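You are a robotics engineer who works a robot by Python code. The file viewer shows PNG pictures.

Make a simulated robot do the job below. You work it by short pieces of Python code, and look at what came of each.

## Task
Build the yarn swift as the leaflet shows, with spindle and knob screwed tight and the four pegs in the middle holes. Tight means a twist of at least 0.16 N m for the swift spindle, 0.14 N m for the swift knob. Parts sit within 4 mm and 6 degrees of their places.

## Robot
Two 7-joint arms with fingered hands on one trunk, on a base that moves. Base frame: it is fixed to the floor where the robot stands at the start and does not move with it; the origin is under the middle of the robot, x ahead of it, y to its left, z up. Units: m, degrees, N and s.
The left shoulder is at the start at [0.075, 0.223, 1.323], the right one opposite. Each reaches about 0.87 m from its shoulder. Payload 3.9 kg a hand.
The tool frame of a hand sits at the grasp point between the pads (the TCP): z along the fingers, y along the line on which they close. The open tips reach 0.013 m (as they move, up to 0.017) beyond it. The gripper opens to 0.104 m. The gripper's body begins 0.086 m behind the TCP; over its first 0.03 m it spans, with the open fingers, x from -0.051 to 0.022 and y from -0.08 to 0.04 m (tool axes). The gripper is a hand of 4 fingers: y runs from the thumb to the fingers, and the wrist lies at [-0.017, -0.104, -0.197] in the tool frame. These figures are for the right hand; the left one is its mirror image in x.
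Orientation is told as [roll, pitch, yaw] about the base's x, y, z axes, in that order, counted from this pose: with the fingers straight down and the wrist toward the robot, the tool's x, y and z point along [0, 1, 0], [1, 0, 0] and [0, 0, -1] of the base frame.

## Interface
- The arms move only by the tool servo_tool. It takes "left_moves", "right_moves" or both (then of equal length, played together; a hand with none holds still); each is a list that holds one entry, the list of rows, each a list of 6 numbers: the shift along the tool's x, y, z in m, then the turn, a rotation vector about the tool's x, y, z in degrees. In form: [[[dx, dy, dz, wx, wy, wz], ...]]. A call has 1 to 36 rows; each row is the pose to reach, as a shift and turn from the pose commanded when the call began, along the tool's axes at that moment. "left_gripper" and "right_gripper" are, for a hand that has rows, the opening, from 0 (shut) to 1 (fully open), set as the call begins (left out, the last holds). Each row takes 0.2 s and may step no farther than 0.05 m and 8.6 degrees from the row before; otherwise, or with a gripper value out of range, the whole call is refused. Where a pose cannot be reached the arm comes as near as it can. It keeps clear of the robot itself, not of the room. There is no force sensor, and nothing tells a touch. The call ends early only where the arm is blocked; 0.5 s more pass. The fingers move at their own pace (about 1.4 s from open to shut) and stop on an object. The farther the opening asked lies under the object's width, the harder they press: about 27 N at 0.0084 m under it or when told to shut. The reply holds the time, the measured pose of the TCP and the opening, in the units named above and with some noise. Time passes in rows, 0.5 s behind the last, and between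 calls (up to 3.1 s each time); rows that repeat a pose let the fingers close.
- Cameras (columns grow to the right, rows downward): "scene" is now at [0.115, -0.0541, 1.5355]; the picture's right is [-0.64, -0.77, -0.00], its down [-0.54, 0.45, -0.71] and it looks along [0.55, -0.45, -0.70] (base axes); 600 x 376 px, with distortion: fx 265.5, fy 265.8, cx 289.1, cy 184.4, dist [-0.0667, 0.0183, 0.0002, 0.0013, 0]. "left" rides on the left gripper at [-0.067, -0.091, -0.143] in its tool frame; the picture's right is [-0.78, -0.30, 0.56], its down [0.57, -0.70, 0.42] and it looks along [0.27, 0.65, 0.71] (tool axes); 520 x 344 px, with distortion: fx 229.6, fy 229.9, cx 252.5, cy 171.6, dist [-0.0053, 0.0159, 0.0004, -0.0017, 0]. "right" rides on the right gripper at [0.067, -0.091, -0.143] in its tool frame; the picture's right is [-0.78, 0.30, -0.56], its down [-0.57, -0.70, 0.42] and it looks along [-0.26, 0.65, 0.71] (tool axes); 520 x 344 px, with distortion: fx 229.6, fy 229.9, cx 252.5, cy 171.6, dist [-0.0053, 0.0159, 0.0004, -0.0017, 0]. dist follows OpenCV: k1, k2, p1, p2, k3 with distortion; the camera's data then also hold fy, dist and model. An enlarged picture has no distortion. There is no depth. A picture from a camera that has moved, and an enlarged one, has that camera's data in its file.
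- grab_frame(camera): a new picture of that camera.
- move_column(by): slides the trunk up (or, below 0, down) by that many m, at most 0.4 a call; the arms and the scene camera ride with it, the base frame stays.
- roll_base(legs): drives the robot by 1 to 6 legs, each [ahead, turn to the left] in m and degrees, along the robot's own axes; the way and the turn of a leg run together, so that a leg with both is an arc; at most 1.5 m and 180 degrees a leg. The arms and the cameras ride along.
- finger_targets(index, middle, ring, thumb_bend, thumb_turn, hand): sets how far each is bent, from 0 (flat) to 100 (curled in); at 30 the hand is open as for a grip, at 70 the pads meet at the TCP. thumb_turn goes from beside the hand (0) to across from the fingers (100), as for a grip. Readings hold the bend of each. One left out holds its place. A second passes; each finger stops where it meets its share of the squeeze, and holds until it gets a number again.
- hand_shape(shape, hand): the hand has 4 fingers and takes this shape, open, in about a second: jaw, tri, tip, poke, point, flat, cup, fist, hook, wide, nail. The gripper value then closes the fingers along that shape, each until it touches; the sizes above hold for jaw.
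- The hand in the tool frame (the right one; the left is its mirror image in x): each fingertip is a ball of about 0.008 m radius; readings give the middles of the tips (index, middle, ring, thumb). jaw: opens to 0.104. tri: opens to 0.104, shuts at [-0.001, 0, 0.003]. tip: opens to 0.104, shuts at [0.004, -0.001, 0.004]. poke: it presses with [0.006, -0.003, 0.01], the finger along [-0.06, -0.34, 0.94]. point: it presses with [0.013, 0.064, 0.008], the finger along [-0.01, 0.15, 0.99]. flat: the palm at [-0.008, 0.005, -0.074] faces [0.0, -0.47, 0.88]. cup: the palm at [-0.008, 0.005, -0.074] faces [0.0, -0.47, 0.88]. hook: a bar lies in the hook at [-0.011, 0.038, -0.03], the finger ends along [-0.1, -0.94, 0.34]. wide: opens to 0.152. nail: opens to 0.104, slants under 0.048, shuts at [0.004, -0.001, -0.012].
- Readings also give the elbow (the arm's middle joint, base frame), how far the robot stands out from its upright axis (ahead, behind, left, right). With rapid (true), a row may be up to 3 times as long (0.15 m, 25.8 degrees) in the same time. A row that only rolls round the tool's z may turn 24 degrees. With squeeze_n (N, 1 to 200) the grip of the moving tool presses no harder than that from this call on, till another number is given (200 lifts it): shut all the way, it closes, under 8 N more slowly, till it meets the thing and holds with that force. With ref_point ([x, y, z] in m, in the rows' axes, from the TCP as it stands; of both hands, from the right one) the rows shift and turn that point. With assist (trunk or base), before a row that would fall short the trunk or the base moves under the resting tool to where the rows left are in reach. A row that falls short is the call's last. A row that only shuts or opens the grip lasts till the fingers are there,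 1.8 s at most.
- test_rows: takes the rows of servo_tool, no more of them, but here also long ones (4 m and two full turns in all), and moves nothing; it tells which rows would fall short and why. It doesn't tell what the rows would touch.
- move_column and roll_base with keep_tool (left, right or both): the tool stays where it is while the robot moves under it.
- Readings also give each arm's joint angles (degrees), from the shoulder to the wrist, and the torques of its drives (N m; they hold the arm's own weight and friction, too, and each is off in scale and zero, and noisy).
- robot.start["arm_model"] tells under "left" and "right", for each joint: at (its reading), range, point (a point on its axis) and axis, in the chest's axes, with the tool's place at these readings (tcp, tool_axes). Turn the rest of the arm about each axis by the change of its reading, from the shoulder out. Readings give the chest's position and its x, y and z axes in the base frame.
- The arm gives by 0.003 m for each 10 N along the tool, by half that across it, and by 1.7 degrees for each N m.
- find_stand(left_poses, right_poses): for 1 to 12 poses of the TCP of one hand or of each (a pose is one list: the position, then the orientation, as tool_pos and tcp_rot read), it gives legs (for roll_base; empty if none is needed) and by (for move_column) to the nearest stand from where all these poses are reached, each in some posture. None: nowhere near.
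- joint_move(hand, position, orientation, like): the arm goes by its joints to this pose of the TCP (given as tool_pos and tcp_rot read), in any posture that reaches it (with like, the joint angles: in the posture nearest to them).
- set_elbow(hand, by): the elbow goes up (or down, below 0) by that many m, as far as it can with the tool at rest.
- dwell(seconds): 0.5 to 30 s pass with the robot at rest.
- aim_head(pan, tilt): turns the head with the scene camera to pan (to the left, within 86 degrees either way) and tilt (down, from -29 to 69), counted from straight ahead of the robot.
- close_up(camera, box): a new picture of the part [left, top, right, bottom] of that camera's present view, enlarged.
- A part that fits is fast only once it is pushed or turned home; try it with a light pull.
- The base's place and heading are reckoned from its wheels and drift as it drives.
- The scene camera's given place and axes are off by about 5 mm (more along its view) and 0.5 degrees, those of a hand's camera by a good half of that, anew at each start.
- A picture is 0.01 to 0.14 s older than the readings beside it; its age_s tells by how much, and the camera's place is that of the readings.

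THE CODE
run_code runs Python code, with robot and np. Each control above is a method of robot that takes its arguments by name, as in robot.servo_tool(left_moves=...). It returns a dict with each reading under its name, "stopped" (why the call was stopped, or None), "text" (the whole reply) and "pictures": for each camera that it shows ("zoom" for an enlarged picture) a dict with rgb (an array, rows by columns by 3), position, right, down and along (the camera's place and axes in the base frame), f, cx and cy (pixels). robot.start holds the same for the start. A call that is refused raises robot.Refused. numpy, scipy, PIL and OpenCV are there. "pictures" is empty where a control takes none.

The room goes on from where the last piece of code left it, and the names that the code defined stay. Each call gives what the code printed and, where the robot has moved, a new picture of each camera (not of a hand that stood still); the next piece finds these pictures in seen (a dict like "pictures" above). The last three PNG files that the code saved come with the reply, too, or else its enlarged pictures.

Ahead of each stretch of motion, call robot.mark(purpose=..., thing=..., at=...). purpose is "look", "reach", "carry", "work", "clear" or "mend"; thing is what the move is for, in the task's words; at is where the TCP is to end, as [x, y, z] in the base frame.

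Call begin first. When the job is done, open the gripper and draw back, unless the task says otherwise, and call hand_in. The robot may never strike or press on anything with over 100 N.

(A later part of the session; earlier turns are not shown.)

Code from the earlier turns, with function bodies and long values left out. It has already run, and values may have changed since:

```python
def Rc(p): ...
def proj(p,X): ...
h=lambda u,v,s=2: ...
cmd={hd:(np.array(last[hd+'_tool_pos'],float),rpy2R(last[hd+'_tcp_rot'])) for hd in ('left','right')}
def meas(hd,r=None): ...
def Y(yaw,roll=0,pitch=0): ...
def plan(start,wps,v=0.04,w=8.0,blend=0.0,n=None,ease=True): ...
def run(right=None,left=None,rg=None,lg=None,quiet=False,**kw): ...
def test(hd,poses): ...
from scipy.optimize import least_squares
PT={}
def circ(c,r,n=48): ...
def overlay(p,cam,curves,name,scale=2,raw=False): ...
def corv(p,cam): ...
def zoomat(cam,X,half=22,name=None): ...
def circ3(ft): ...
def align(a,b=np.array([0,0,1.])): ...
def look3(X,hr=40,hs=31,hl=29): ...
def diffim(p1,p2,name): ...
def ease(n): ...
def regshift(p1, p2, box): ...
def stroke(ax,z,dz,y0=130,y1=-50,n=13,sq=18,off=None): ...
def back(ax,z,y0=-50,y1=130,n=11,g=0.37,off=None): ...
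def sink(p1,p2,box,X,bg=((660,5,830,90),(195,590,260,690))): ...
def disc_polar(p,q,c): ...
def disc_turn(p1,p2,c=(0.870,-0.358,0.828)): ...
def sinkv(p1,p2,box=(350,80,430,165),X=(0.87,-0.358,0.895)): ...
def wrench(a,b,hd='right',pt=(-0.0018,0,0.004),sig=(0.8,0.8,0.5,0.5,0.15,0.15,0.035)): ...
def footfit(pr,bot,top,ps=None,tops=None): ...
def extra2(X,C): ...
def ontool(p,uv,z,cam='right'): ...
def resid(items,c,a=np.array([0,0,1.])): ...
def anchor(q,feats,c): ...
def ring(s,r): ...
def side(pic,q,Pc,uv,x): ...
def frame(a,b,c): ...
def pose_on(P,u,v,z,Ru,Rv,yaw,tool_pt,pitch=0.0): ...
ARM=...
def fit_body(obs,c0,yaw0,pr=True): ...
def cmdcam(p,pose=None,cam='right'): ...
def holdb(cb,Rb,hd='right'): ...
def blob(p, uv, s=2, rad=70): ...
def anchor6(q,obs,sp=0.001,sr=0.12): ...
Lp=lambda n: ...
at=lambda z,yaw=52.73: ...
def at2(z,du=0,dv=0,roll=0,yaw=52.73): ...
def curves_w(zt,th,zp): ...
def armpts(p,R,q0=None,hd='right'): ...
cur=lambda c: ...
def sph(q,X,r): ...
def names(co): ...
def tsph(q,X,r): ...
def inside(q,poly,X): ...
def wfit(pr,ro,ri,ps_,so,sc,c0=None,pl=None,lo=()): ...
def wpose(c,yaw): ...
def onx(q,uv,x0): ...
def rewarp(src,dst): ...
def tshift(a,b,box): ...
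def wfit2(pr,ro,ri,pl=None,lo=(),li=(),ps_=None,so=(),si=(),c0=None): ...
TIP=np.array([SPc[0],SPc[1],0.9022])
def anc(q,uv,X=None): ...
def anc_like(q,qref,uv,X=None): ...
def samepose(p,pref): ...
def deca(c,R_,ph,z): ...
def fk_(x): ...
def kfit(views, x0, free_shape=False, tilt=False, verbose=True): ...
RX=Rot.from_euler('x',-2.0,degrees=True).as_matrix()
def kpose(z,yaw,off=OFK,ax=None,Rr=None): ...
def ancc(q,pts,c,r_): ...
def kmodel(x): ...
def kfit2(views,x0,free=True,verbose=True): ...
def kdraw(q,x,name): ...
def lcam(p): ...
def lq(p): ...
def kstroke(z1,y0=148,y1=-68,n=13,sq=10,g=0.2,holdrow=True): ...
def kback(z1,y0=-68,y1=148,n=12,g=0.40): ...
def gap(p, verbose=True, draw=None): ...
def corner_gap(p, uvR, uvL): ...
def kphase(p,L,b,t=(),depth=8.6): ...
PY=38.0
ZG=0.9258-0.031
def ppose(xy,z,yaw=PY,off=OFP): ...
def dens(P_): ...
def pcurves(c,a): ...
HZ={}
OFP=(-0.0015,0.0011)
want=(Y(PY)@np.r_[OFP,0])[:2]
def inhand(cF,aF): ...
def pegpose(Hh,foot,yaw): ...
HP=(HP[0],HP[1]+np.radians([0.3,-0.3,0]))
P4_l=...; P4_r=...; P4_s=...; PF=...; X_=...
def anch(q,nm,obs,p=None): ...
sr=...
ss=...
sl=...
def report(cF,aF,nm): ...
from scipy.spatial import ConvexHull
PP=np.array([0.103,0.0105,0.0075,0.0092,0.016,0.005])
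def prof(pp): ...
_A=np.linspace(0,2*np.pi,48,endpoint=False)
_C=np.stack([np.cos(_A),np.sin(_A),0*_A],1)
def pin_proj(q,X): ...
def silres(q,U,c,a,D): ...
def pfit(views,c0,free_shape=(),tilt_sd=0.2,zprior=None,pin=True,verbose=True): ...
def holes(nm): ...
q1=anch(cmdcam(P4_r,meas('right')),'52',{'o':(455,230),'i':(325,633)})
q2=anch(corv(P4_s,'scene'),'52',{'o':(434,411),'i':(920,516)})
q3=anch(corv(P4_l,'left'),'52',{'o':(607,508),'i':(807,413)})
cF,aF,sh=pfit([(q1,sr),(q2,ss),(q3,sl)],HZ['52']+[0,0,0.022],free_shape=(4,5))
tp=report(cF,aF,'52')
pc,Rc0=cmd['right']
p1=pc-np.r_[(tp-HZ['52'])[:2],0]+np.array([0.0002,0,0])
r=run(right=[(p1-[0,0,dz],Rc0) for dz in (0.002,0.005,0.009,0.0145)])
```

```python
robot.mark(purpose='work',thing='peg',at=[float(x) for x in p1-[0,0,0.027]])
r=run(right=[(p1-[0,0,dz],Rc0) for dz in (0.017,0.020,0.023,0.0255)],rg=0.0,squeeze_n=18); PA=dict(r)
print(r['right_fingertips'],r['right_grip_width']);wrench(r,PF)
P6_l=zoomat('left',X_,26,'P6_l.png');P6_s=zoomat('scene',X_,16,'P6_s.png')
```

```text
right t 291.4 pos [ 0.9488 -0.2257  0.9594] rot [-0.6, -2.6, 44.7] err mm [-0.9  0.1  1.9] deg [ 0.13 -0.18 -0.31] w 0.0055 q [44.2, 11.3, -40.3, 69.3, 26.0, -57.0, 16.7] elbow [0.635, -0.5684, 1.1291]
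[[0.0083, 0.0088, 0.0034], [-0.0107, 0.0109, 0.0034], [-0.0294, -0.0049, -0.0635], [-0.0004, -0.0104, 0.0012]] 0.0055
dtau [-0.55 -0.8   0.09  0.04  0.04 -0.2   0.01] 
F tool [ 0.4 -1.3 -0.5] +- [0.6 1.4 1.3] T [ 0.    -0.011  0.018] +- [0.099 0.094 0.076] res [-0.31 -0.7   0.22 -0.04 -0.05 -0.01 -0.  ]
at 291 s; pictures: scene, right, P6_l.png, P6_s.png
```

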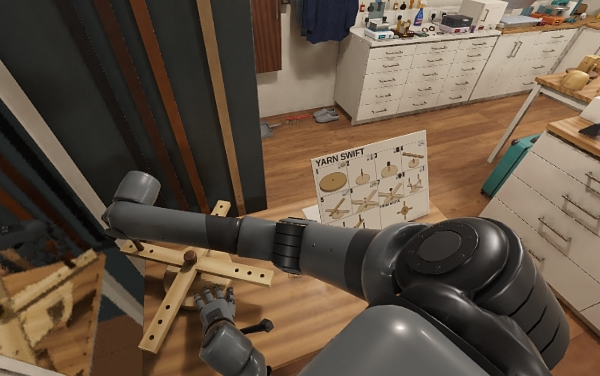

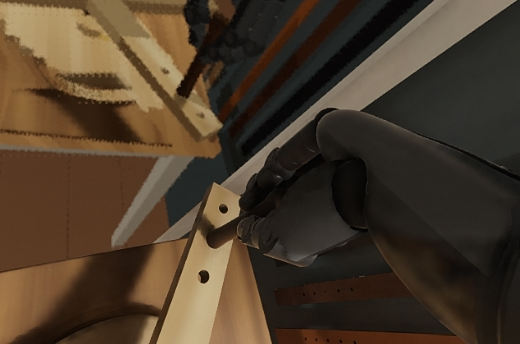

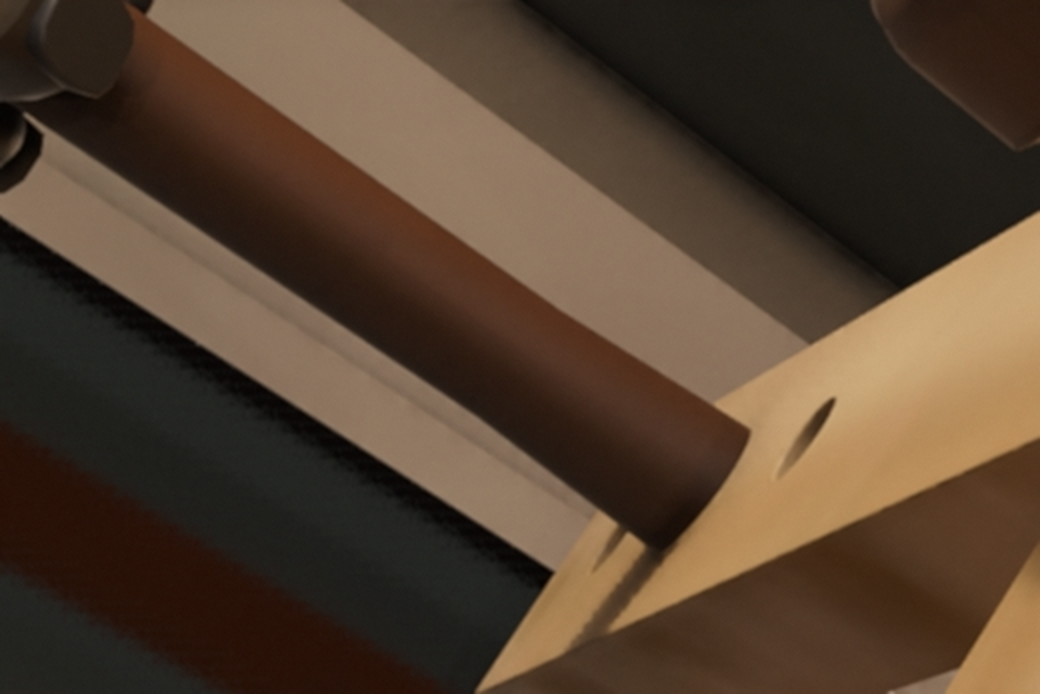

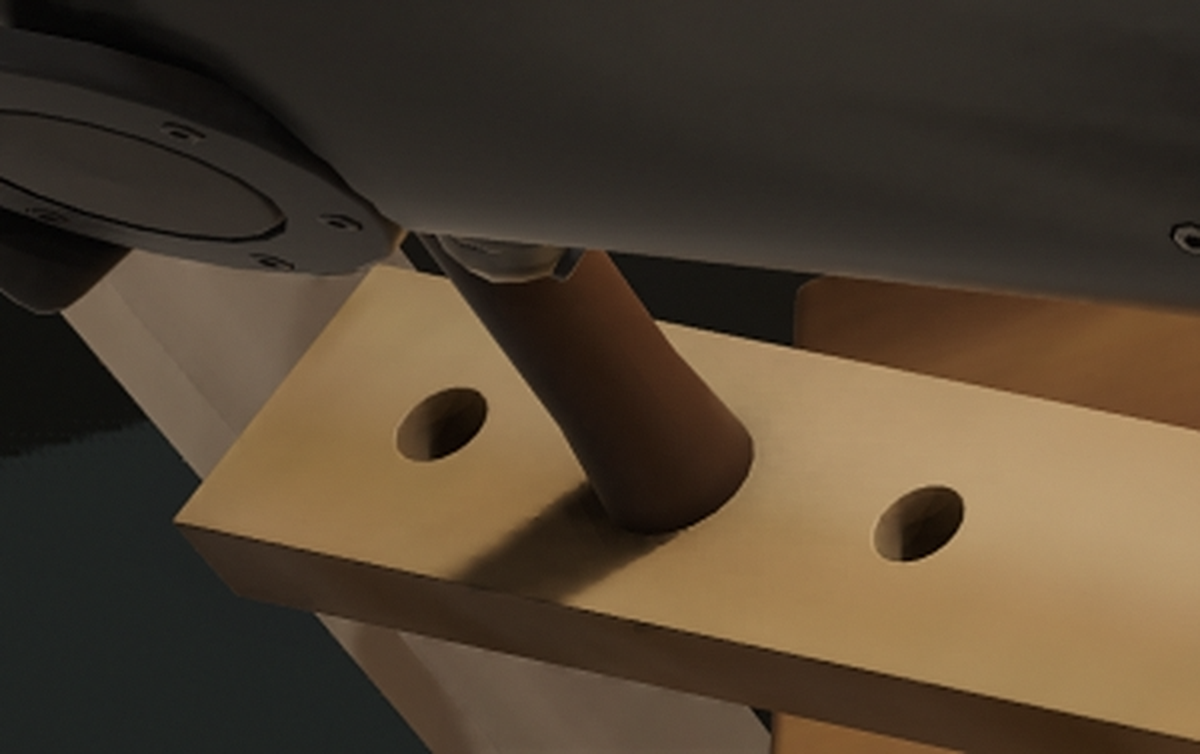

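```python
r=run(right=[(p1+np.array([0.0004,0.0005,0])*k_-[0,0,dz],Rc0) for k_,dz in ((1,0.028),(2,0.031))]); PB=dict(r)
print(r['right_fingertips'],r['right_grip_width'],r['left_joint torques']);wrench(r,PA)
P7_l=zoomat('left',X_,26,'P7_l.png');P7_s=zoomat('scene',X_,16,'P7_s.png')
```

```text
right t 292.4 pos [ 0.9517 -0.2245  0.9534] rot [-0.6, -2.6, 44.7] err mm [1.2 0.3 1.4] deg [ 0.13 -0.18 -0.31] w 0.0064 q [45.7, 13.4, -44.3, 68.7, 28.3, -54.8, 19.3] elbow [0.6461, -0.572, 1.1399]
[[0.0083, 0.0088, 0.0034], [-0.0107, 0.0109, 0.0034], [-0.0294, -0.0049, -0.0635], [-0.0004, -0.0104, 0.0012]] 0.0064 [2.81, -4.23, 0.66, 6.02, -0.12, -0.25, 0.11]
dtau [-0.1   1.38  0.08 -0.83  0.03 -0.01 -0.08] 
F tool [-1.1  1.   1.6] +- [0.6 1.5 1.4] T [ 0.003  0.04  -0.074] +- [0.099 0.094 0.076] res [ 0.43  0.73  0.12 -0.1   0.13  0.02 -0.  ]
at 292 s; pictures: scene, right, P7_l.png, P7_s.png
```

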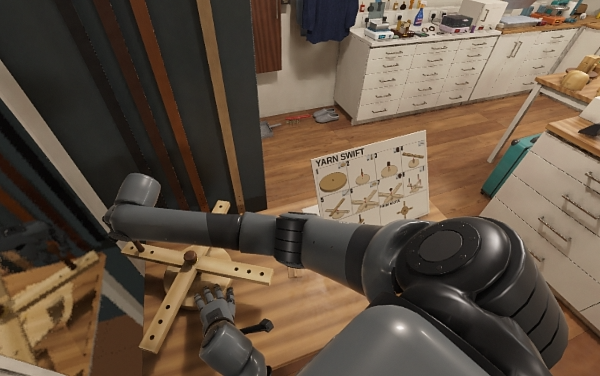

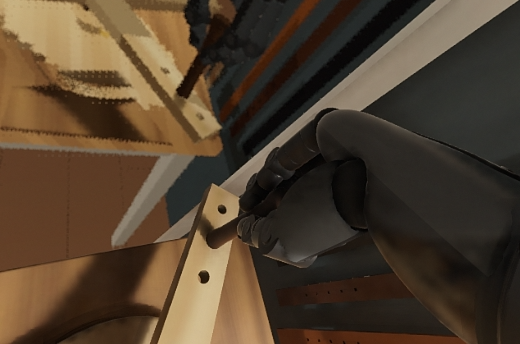

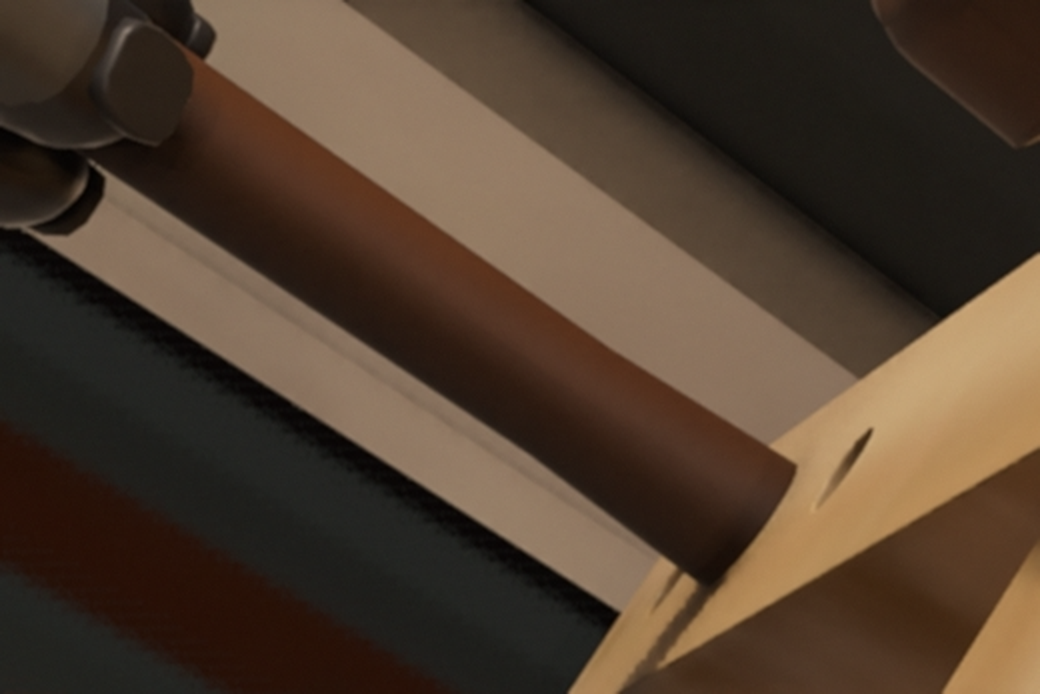

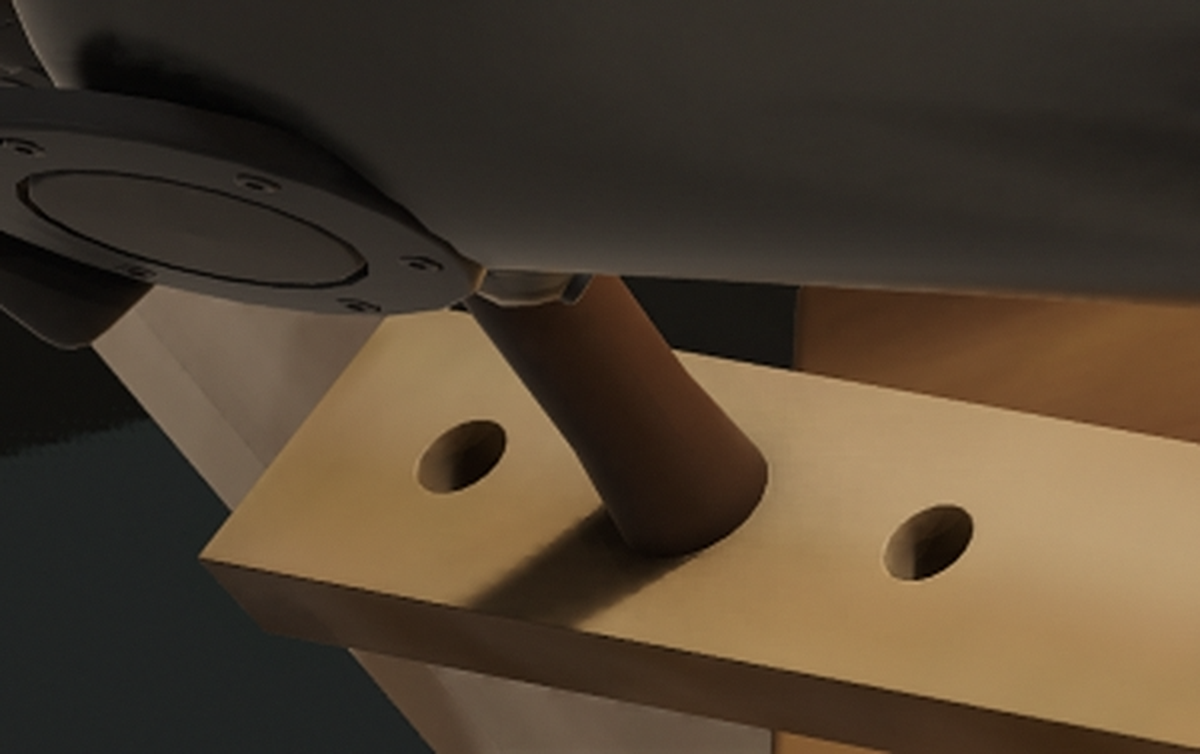

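```python
r=run(right=[(p1+np.array([0.0004,0.0005,0])*3-[0,0,0.034],Rc0)]); PC=dict(r)
print(r['right_fingertips'],r['right_grip_width'],r['left_joint torques']);wrench(r,PA)
P8_l=zoomat('left',X_,26,'P8_l.png')
```

```text
right t 293.1 pos [ 0.9517 -0.225   0.951 ] rot [-0.6, -2.6, 44.7] err mm [ 0.8 -0.7  2. ] deg [ 0.13 -0.18 -0.31] w 0.0065 q [45.7, 13.2, -44.4, 68.1, 28.3, -54.4, 19.2] elbow [0.6438, -0.5733, 1.1385]
[[0.0083, 0.0088, 0.0034], [-0.0107, 0.0109, 0.0034], [-0.0294, -0.0049, -0.0635], [-0.0004, -0.0104, 0.0012]] 0.0065 [2.93, -4.87, 0.52, 5.79, 0.11, -0.37, 0.0]
dtau [-0.49  0.55 -1.05 -1.86  0.23 -0.22 -0.06] 
F tool [-0.6  1.7  4.3] +- [0.6 1.5 1.4] T [ 0.022  0.008 -0.031] +- [0.099 0.094 0.076] res [ 1.4   0.21 -0.28 -0.42  0.08 -0.03 -0.  ]
at 293 s; pictures: scene, P8_l.png
```

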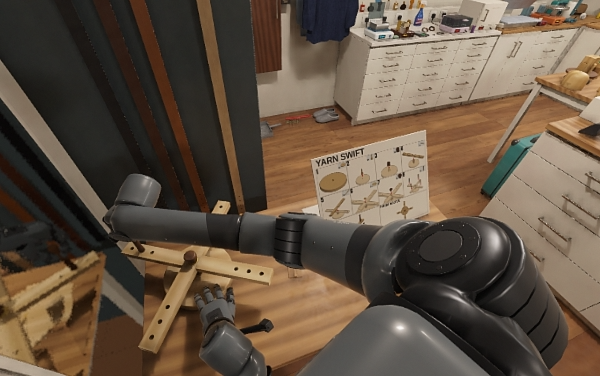

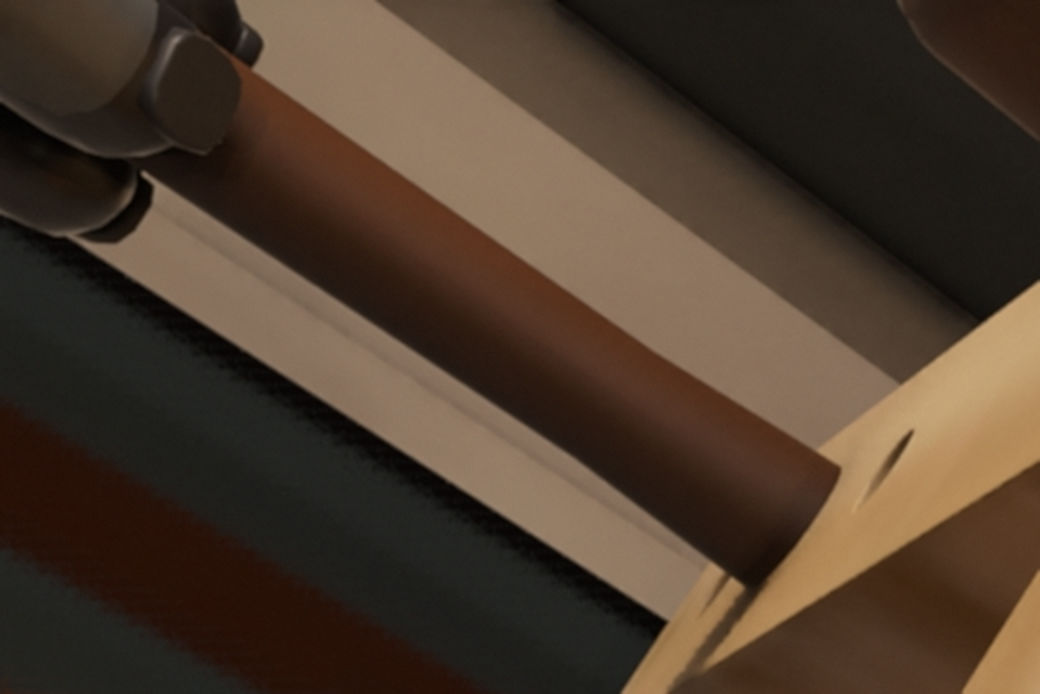

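```python
r=run(right=[(p1+np.array([0.0004,0.0005,0])*k_-[0,0,dz],Rc0) for k_,dz in ((2,0.029),(1,0.023),(0,0.0195))]); PD=dict(r)
wrench(r,PA)
P9_l=zoomat('left',X_,26,'P9_l.png');P9_s=zoomat('scene',X_,16,'P9_s.png')
```

```text
right t 294.4 pos [ 0.9507 -0.2266  0.9653] rot [-0.6, -2.6, 44.7] err mm [ 1.  -0.8  1.8] deg [ 0.13 -0.18 -0.31] w 0.0063 q [45.7, 14.0, -43.7, 70.7, 28.5, -56.6, 19.4] elbow [0.6459, -0.5754, 1.1398]
dtau [ 0.65 -0.03 -0.06 -1.22 -0.06  0.07  0.04] 
F tool [-0.8  2.3  2.1] +- [0.6 1.4 1.3] T [ 0.022 -0.001  0.077] +- [0.099 0.094 0.075] res [ 1.07 -0.41 -0.03 -0.46  0.04 -0.04 -0.  ]
at 294 s; pictures: scene, right, P9_l.png, P9_s.png
```

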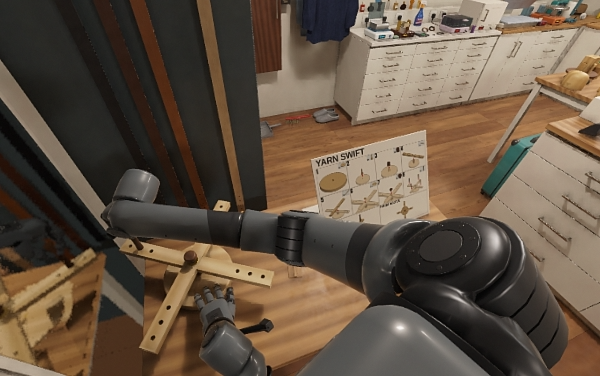

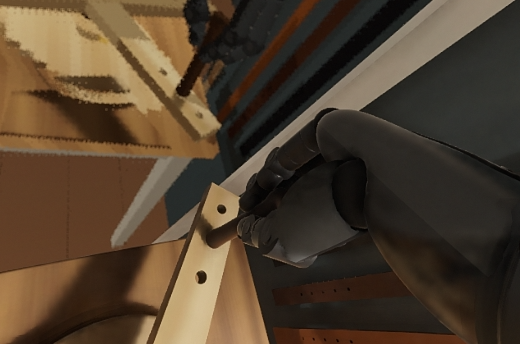

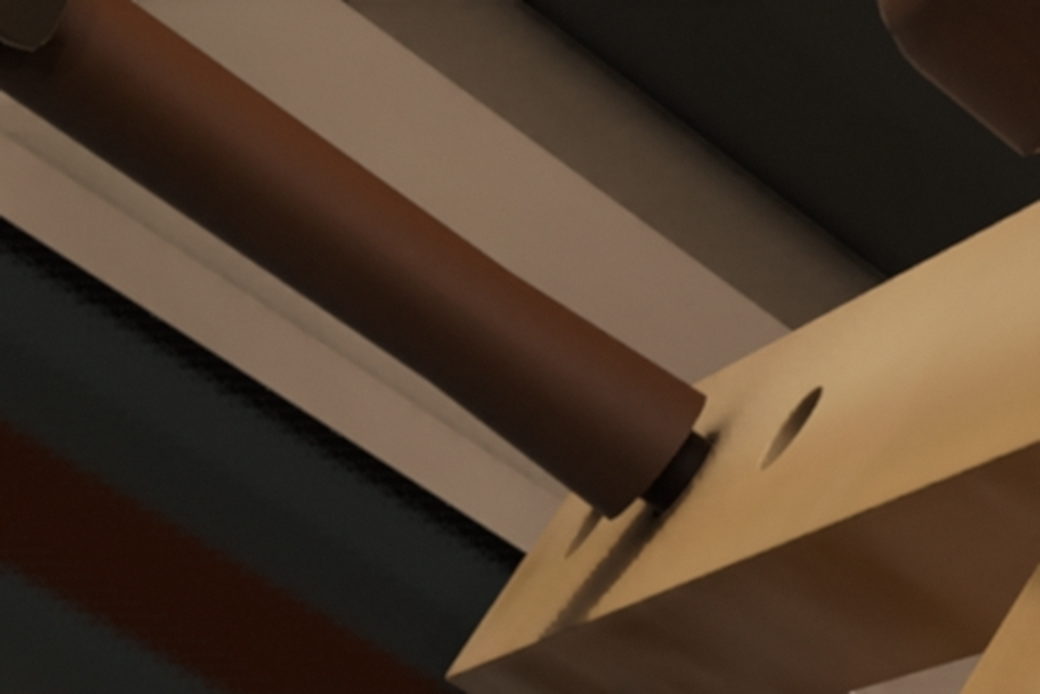

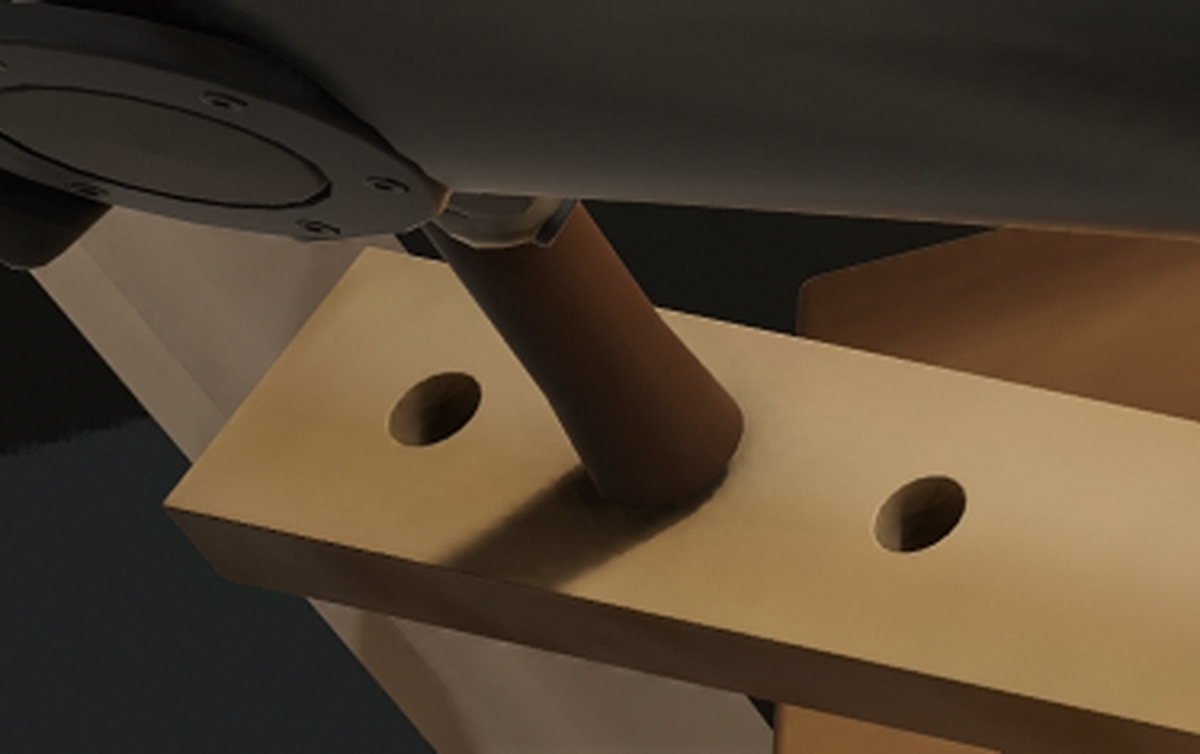

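```python
pS=p1-[0,0,0.0232]
r=run(right=[(pS,Rc0)])
robot.mark(purpose='clear',thing='peg',at=[float(x) for x in pS+[0,0,0.06]])
r=run(right=[(pS,Rc0)]+[(pS+[0,0,dz],Rc0) for dz in (0.008,0.025,0.045,0.062)],rg=0.36,squeeze_n=200)
PA_l=zoomat('left',X_,26,'PA_l.png');PA_r=zoomat('right',X_+[0,0,0.03],56,'PA_r.png')
```

```text
right t 295.1 pos [ 0.9505 -0.2277  0.962 ] rot [-0.7, -2.6, 44.7] err mm [ 0.8 -1.9  2.2] deg [ 0.06 -0.26 -0.32] w 0.0057 q [45.6, 13.9, -43.8, 70.3, 28.4, -56.1, 19.3] elbow [0.645, -0.5749, 1.1396]
right t 297.6 pos [ 0.9494 -0.2258  1.023 ] rot [-0.6, -2.6, 44.8] err mm [-0.3 -0.   1.2] deg [ 0.13 -0.18 -0.21] w 0.0371 q [48.3, 15.7, -40.9, 76.8, 30.4, -64.2, 19.9] elbow [0.6586, -0.5786, 1.1547]
at 298 s; pictures: scene, right, PA_l.png, PA_r.png
```

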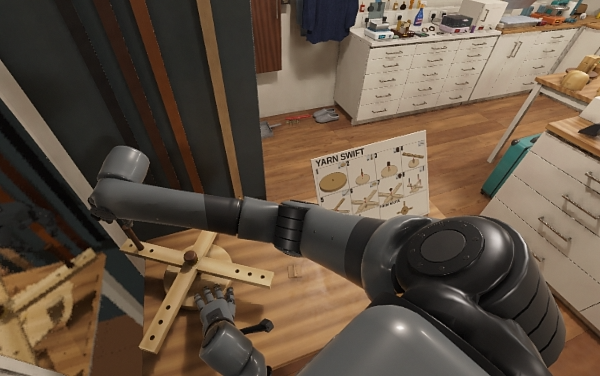

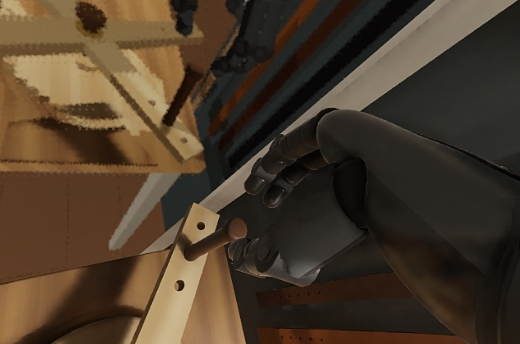

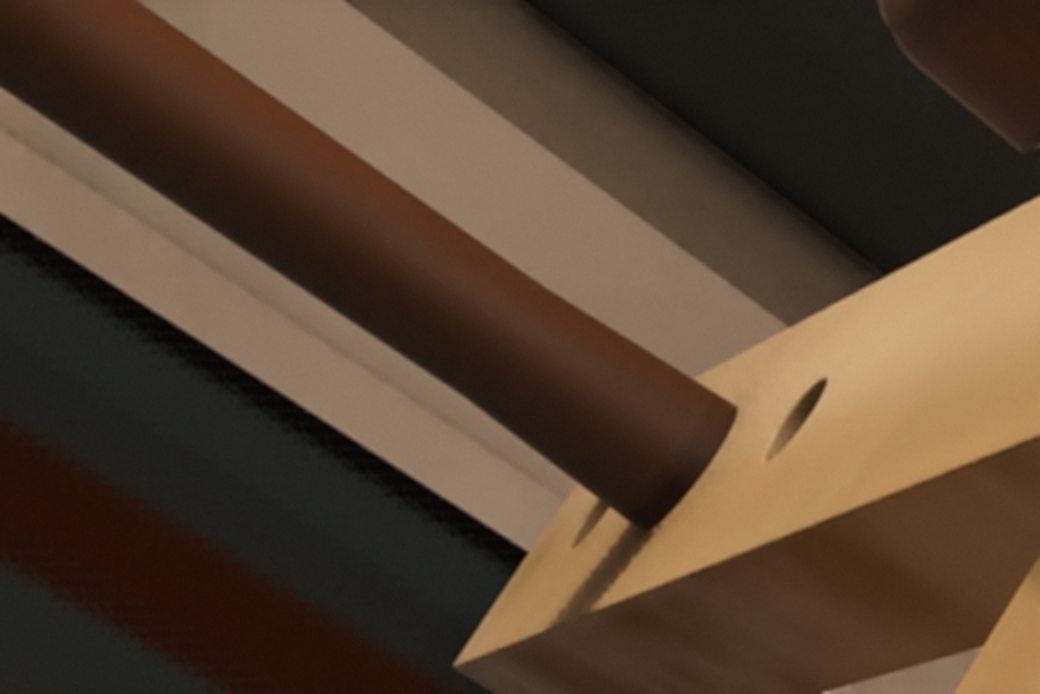

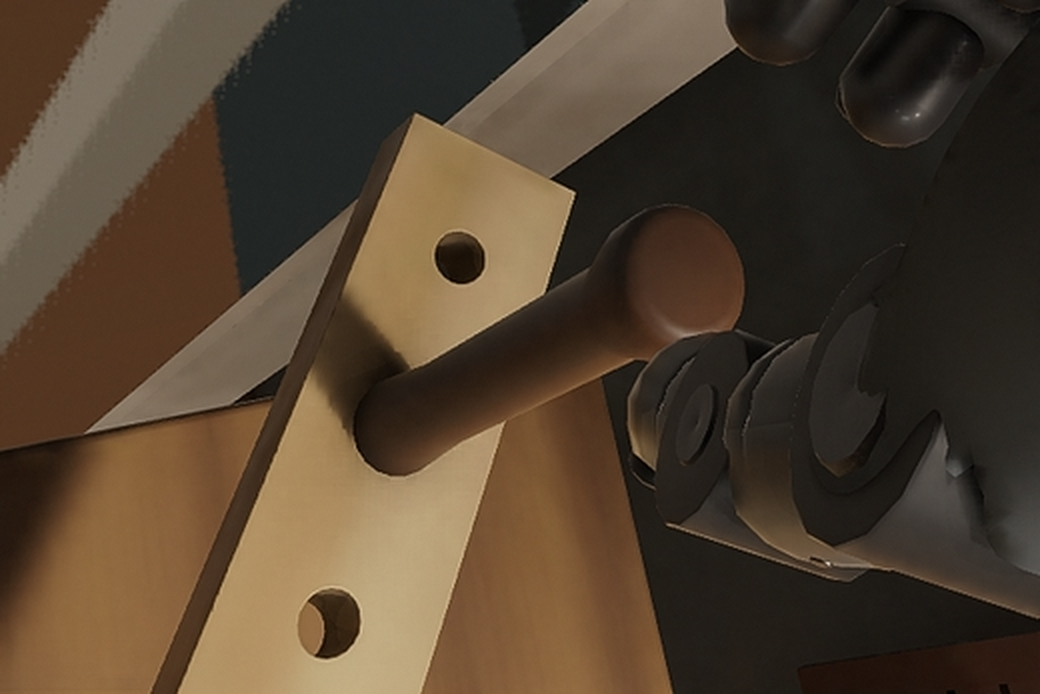

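```python
c_,a_,_=pfit([(q1,sr),(q2,ss)],HZ['52']+[0,0,0.022]); print((c_-a_*0.016-HZ['52'])*1000)
c_,a_,_=pfit([(q1,sr),(q2,ss)],HZ['52']+[0,0,0.022],zprior=(0.9128,0.0007)); print((c_-a_*0.016-HZ['52'])*1000)
PEG={2:np.array([0.5555,-0.8625]),3:PT['peg3'][:2]+[-0.0003,0],4:PT['peg4'][:2]+[-0.0003,0]}
def topeg(k,start_up=None):
    hv=ppose(PEG[k],0.950,PY,OFP)
    pc,Rc0=cmd['right']
    mid=np.r_[0.72,-0.62,max(1.02,pc[2])] if start_up is None else start_up
    wps=[(mid,Y(42)@RX),(np.r_[hv[0][:2]+[0.035,0.05],0.965],hv[1]),hv]
    return plan(cmd['right'],wps,v=0.047,blend=0.04),hv
ps,hv=topeg(2);print(len(ps))
t_=test('right',ps+[ppose(PEG[2],ZG)])
if 'every row' in t_['text']:
    robot.mark(purpose='reach',thing='peg',at=[float(x) for x in ppose(PEG[2],ZG)[0]])
    r=run(right=ps)
    Q1_r=zoomat('right',np.r_[(PEG[2]+PEG[3])/2,0.875],62,'Q1_r.png')
```

```text
foot [ 0.9588 -0.2263  0.9118] +- [0.38 0.14 0.53] tilt [1.25 0.17] +- [0.33 0.11] shape [] 
 res [-0.6  1.2  1.5  0.3  0.2 -0.4  0.1 -1.1  0.4  0.   0.9  0.3 -0.4 -0.4  0.3  1.   0.7 -0.1 -0.7 -0.4  0.9 -0.5 -1.6 -0.3 -0.1  1.6 -2.7 -0.8 -0.7
 -1.6 -1.6 -0.4 -0.5 -0.1 -0.2  0.1  0. ]
[2.6326 0.1074 5.4821]
foot [ 0.9586 -0.2264  0.9121] +- [0.35 0.13 0.48] tilt [1.2  0.17] +- [0.33 0.11] shape [] 
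 res [-0.5  1.2  1.6  0.4  0.2 -0.3  0.1 -1.   0.4 -0.   0.8  0.2 -0.5 -0.6  0.1  0.9  0.7 -0.2 -0.9 -0.5  0.8 -0.6 -1.7 -0.2  0.1  1.8 -2.6 -0.8 -0.6
 -1.7 -1.7 -0.3 -0.3  0.1 -0.2  0.1  0.  -1. ]
[2.452  0.0495 5.7704]
18
every row is in reach
right fingertips at the last pose, as now bent (base frame): [[0.569, -0.839, 0.891], [0.581, -0.855, 0.891], [0.565, -0.891, 0.948], [0.532, -0.879, 0.89]]
right t 302.7 pos [ 0.552  -0.8619  0.9504] rot [-0.1, -2.1, 38.0] err mm [-0.9 -0.2  0.4] deg [-0.02 -0.14 -0.  ] w 0.0372 q [59.1, 141.7, -146.4, 121.6, 22.6, 32.0, 22.5] elbow [0.3453, -0.8557, 1.4568]
at 303 s; pictures: scene, right, Q1_r.png
```

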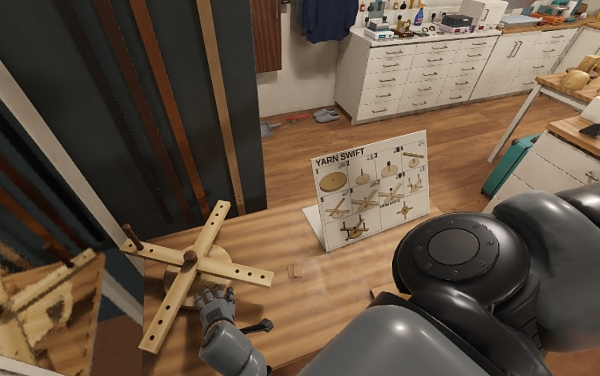

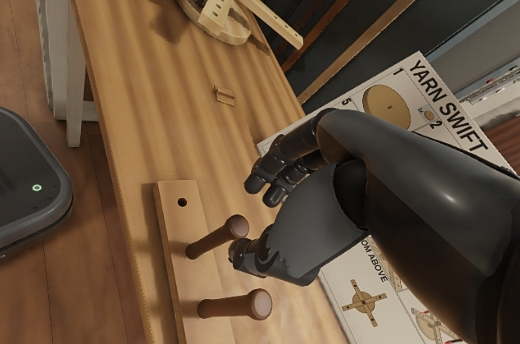

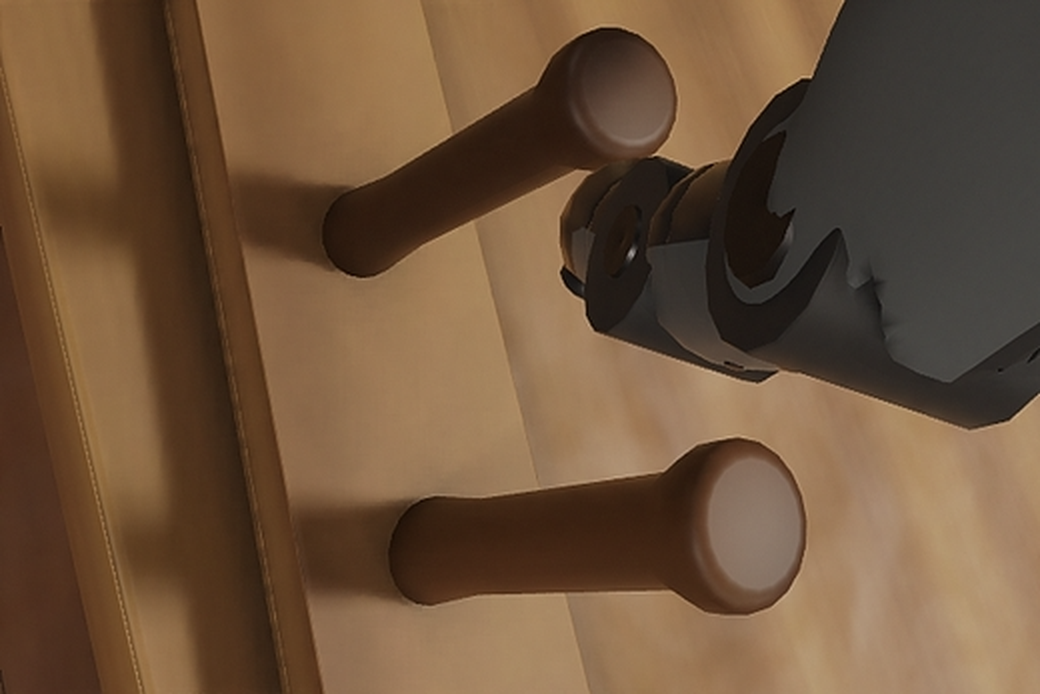

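```python
Pm,Rm=meas('right'); q1=cmdcam(Q1_r,(Pm,Rm))
sA=[(323,230),(333,200),(358,186),(385,175),(450,137),(520,96),(550,62),(575,37),(610,27),(652,43),(677,100),(657,150),(575,168),(540,185),(470,220),(410,253),(365,277),(337,266)]
sB=[(388,550),(400,515),(430,497),(480,496),(570,484),(650,476),(690,453),(740,438),(787,462),(806,520),(788,588),(740,614),(697,604),(650,590),(550,592),(475,594),(432,604),(402,592)]
cA,aA_,_=pfit([(q1,sA)],np.r_[PEG[2],0.8232],pin=False,zprior=(0.8232,0.0003),tilt_sd=0.01)
cB,aB_,_=pfit([(q1,sB)],np.r_[PEG[3],0.8232],pin=False,zprior=(0.8232,0.0003),tilt_sd=0.01)
pc,Rc0=cmd['right']
rel=(cA+aA_*0.03-Pm)[:2]; print(rel,want)
pG=np.r_[pc[:2]+rel-want+[-0.0004,0],ZG]
down=[(np.r_[pG[:2],z_],Rc0) for z_ in (0.942,0.929,0.915,0.903,0.8965,ZG)]
def carry(nm,yaw,via):
    hv=pegpose(HP,HZ[nm]+[0,0,0.016+0.006],yaw)
    wps=[(pG+[0,0,0.035],Rc0),(pG+[0.025,0.025,0.06],Rc0)]+[(np.array(v_),Y(45)@RX) for v_ in via]+[(np.r_[hv[0][:2]+0.12*(np.array(via[-1][:2])-hv[0][:2]),1.018],hv[1]),hv]
    return wps,hv
wps,hv=carry('142',45,[(0.71,-0.70,0.99),(0.765,-0.50,1.025)])
t_=test('right',down+plan((pG,Rc0),wps,v=0.045,blend=0.03))
```

```text
foot [ 0.5546 -0.8625  0.8231] +- [0.31 0.19 0.3 ] tilt [0.14 0.07] +- [0.25 0.16] shape [] 
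 res [-0.2  0.5 -0.3 -0.4 -0.4 -1.1 -0.3  0.  -1.2  0.4 -0.1 -0.5 -0.8 -0.8 -0.5 -0.2  0.2  0.1  0.2  0.1 -0.2]
foot [ 0.5433 -0.9213  0.8231] +- [0.28 0.21 0.3 ] tilt [ 0.24 -0.2 ] +- [0.21 0.17] shape [] 
 res [ 0.2  0.3 -1.  -0.2  0.1 -1.4 -0.6 -0.7  0.5 -0.2 -1.4 -0.3 -0.4 -0.  -0.1 -0.8 -0.  -0.2  0.4 -0.3 -0.2]
[ 0.0027 -0.0005] [ 0.0018 -0.0005]
every row is in reach
right fingertips at the last pose, as now bent (base frame): [[0.732, -0.23, 0.98], [0.746, -0.244, 0.98], [0.734, -0.282, 1.037], [0.701, -0.274, 0.979]]
at 303 s; pictures: scene
```

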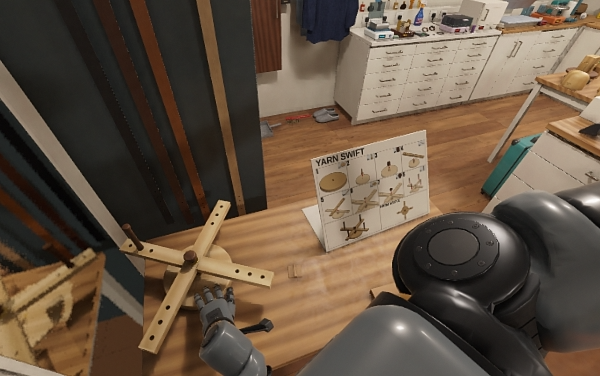

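```python
r=run(right=down,rg=0.34)
r=run(right=[cmd['right']],rg=0.055,squeeze_n=8)
print(r['right_fingertips'],circ3(r['right_fingertips']))
Q2_r=zoomat('right',np.r_[PEG[2],0.87],66,'Q2_r.png')
c3_,_=circ3(r['right_fingertips'])
if 0.0068<r['right_grip_width']<0.013 and not r['stopped'] and abs(c3_[0]+0.002)<0.003:
    robot.mark(purpose='carry',thing='peg',at=[float(HZ['142'][0]),float(HZ['142'][1]),0.961])
    ps=[(pG+[0,0,dz],Rc0) for dz in (0.004,0.013,0.026)]
    ps+=plan(ps[-1],[(pG+[0,0,0.04],Rc0)]+wps[1:],v=0.045,blend=0.02)
    r=run(right=ps); PF=dict(r)
    print(r['right_fingertips'],r['right_grip_width'])
    X_=HZ['142']+[0,0,0.02]
    Q4_r=zoomat('right',X_+[0,0,0.02],56,'Q4_r.png');Q4_s=zoomat('scene',X_,18,'Q4_s.png')
```

```text
right t 304.4 pos [ 0.5526 -0.8625  0.8945] rot [-0.1, -2.0, 37.9] err mm [-0.8 -0.8 -0.3] deg [-0.08 -0.06 -0.1 ] w 0.0365 q [54.4, 123.2, -147.8, 119.3, 55.3, 35.6, -2.9] elbow [0.429, -0.8843, 1.4328]
right t 305.9 pos [ 0.5527 -0.8625  0.8946] rot [-0.1, -2.0, 37.9] err mm [-0.7 -0.8 -0.2] deg [-0.08 -0.06 -0.1 ] w 0.0088 q [54.5, 123.3, -147.8, 119.3, 55.2, 35.6, -2.8] elbow [0.429, -0.8843, 1.4328]
[[0.0084, 0.01, 0.004], [-0.0113, 0.0108, 0.0044], [-0.0306, -0.0068, -0.0591], [-0.0001, -0.0118, 0.0019]] (array([-0.0018,  0.0014]), np.float64(0.013336245034090737))
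right t 310.6 pos [ 0.7206 -0.2543  0.9835] rot [-0.7, -2.6, 44.9] err mm [ 1.3 -0.4  0.5] deg [ 0.06 -0.25 -0.12] w 0.0089 q [79.8, 44.6, -106.9, 122.8, 20.3, -55.4, 95.4] elbow [0.718, -0.6582, 1.3152]
[[0.0074, 0.0093, 0.0031], [-0.0113, 0.0108, 0.0044], [-0.0292, -0.0051, -0.0644], [-0.0015, -0.0123, 0.0024]] 0.0089
at 311 s; pictures: scene, right, Q2_r.png, Q4_r.png, Q4_s.png
```

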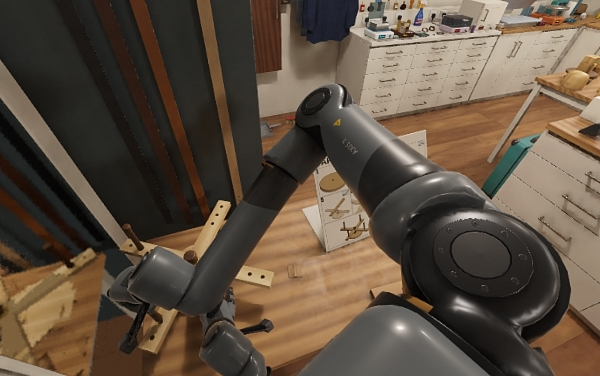

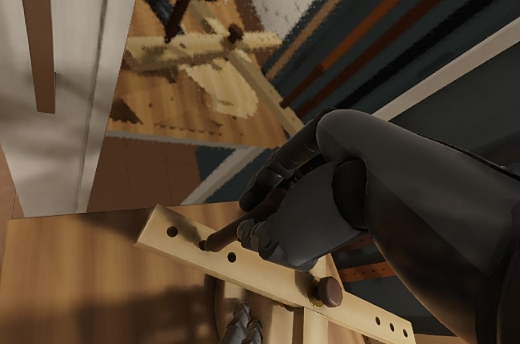

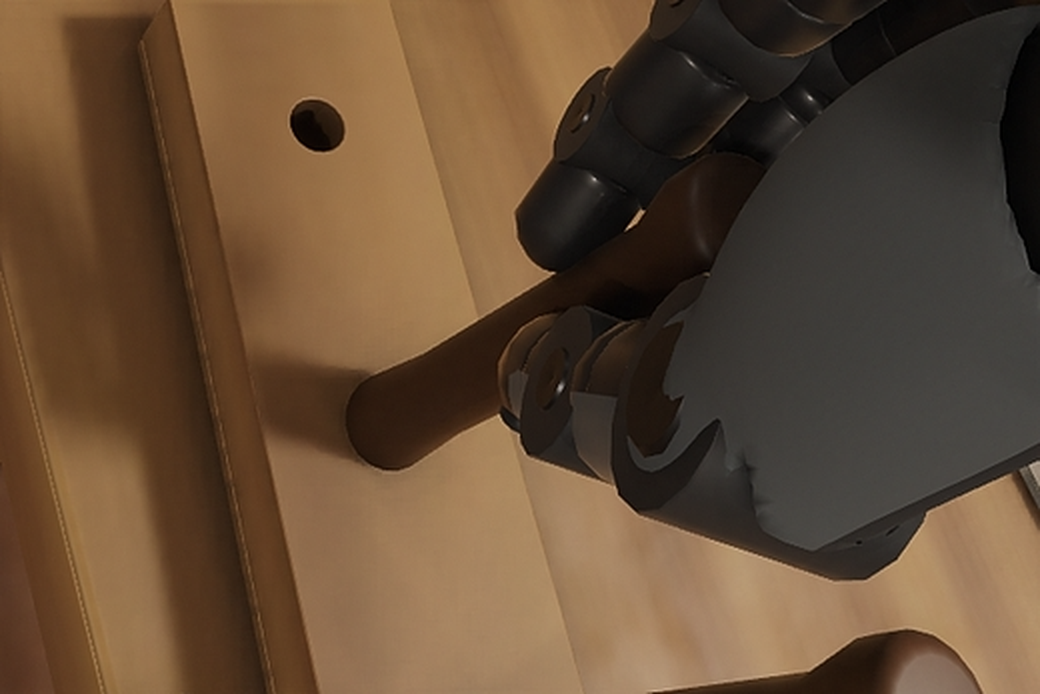

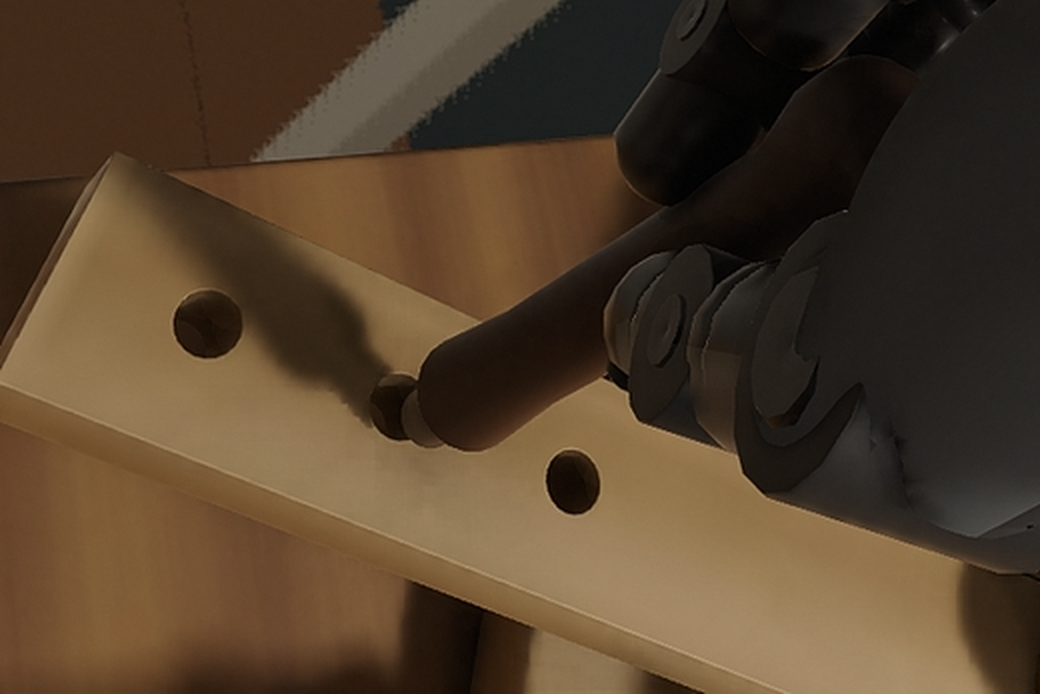

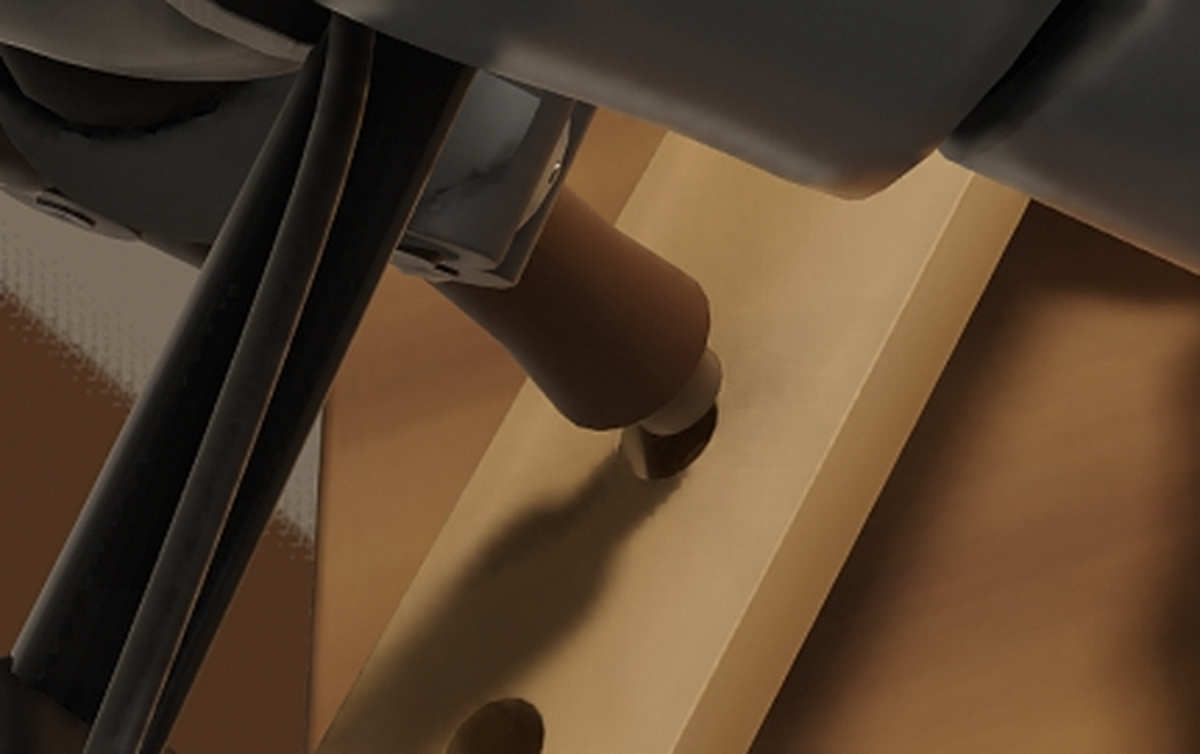

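```python
nm='142'
q1=anch(cmdcam(Q4_r,meas('right')),nm,{'o':(208,323),'i':(572,482)})
q2=ancc(corv(Q4_s,'scene'),[(619,440),(624,460),(638,474),(660,479),(695,461),(712,438),(717,412)],HZ[nm],0.0053)
sr=[(418,385),(427,358),(445,341),(490,318),(560,273),(620,236),(720,170),(800,92),(830,66),(865,56),(595,381),(545,409),(505,438),(472,451),(445,443),(401,418),(406,398),(412,440),(430,447)]
ss=[(570,187),(620,225),(690,275),(709,315),(704,350),(445,293),(495,340),(565,415),(600,430),(630,424),(718,365),(720,385),(708,410),(685,429),(660,435)]
zf=meas('right')[0][2]-0.0713
cF,aF,_=pfit([(q1,sr),(q2,ss)],HZ[nm]+[0,0,0.022],zprior=(zf,0.0007)); tp=report(cF,aF,nm); print(zf)
overlay(q1,'right',pcurves(cF,aF)+[circ(HZ[nm],0.0053)],'o1.png',raw=True);overlay(q2,'right',pcurves(cF,aF)+[circ(HZ[nm],0.0053)],'o2.png',raw=True)
```

```text
anchor [ 1.34 -0.64] res [ 0.1  0.7 -0.1 -0.7]
anchor [-0.28 -0.08] [1.9 0.2 0.7 0.2 0.4 0.5 0.3]
foot [ 0.7244 -0.2576  0.9127] +- [0.24 0.12 0.46] tilt [1.18 2.12] +- [0.3  0.11] shape [] 
 res [-0.2 -0.7 -0.6 -0.4  1.   0.1  0.4 -0.5  0.4 -0.5  0.7 -0.3  0.   0.4  0.2  0.2 -0.2  0.2  0.  -1.1  0.9  0.  -0.4 -2.1 -0.4  0.9 -1.3 -0.1 -0.2
 -1.   0.1  0.2  0.1 -0.2  0.1  0.2  0.7]
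pin tip rel hole mm [ 0.42 -3.65  6.4 ] tilt [1.18 2.11] in tool [array([-4.1, -2.9, 70.8]), array([ -0. ,   4.9, -57.1])]
0.9122
at 311 s; pictures: o1.png, o2.png
```

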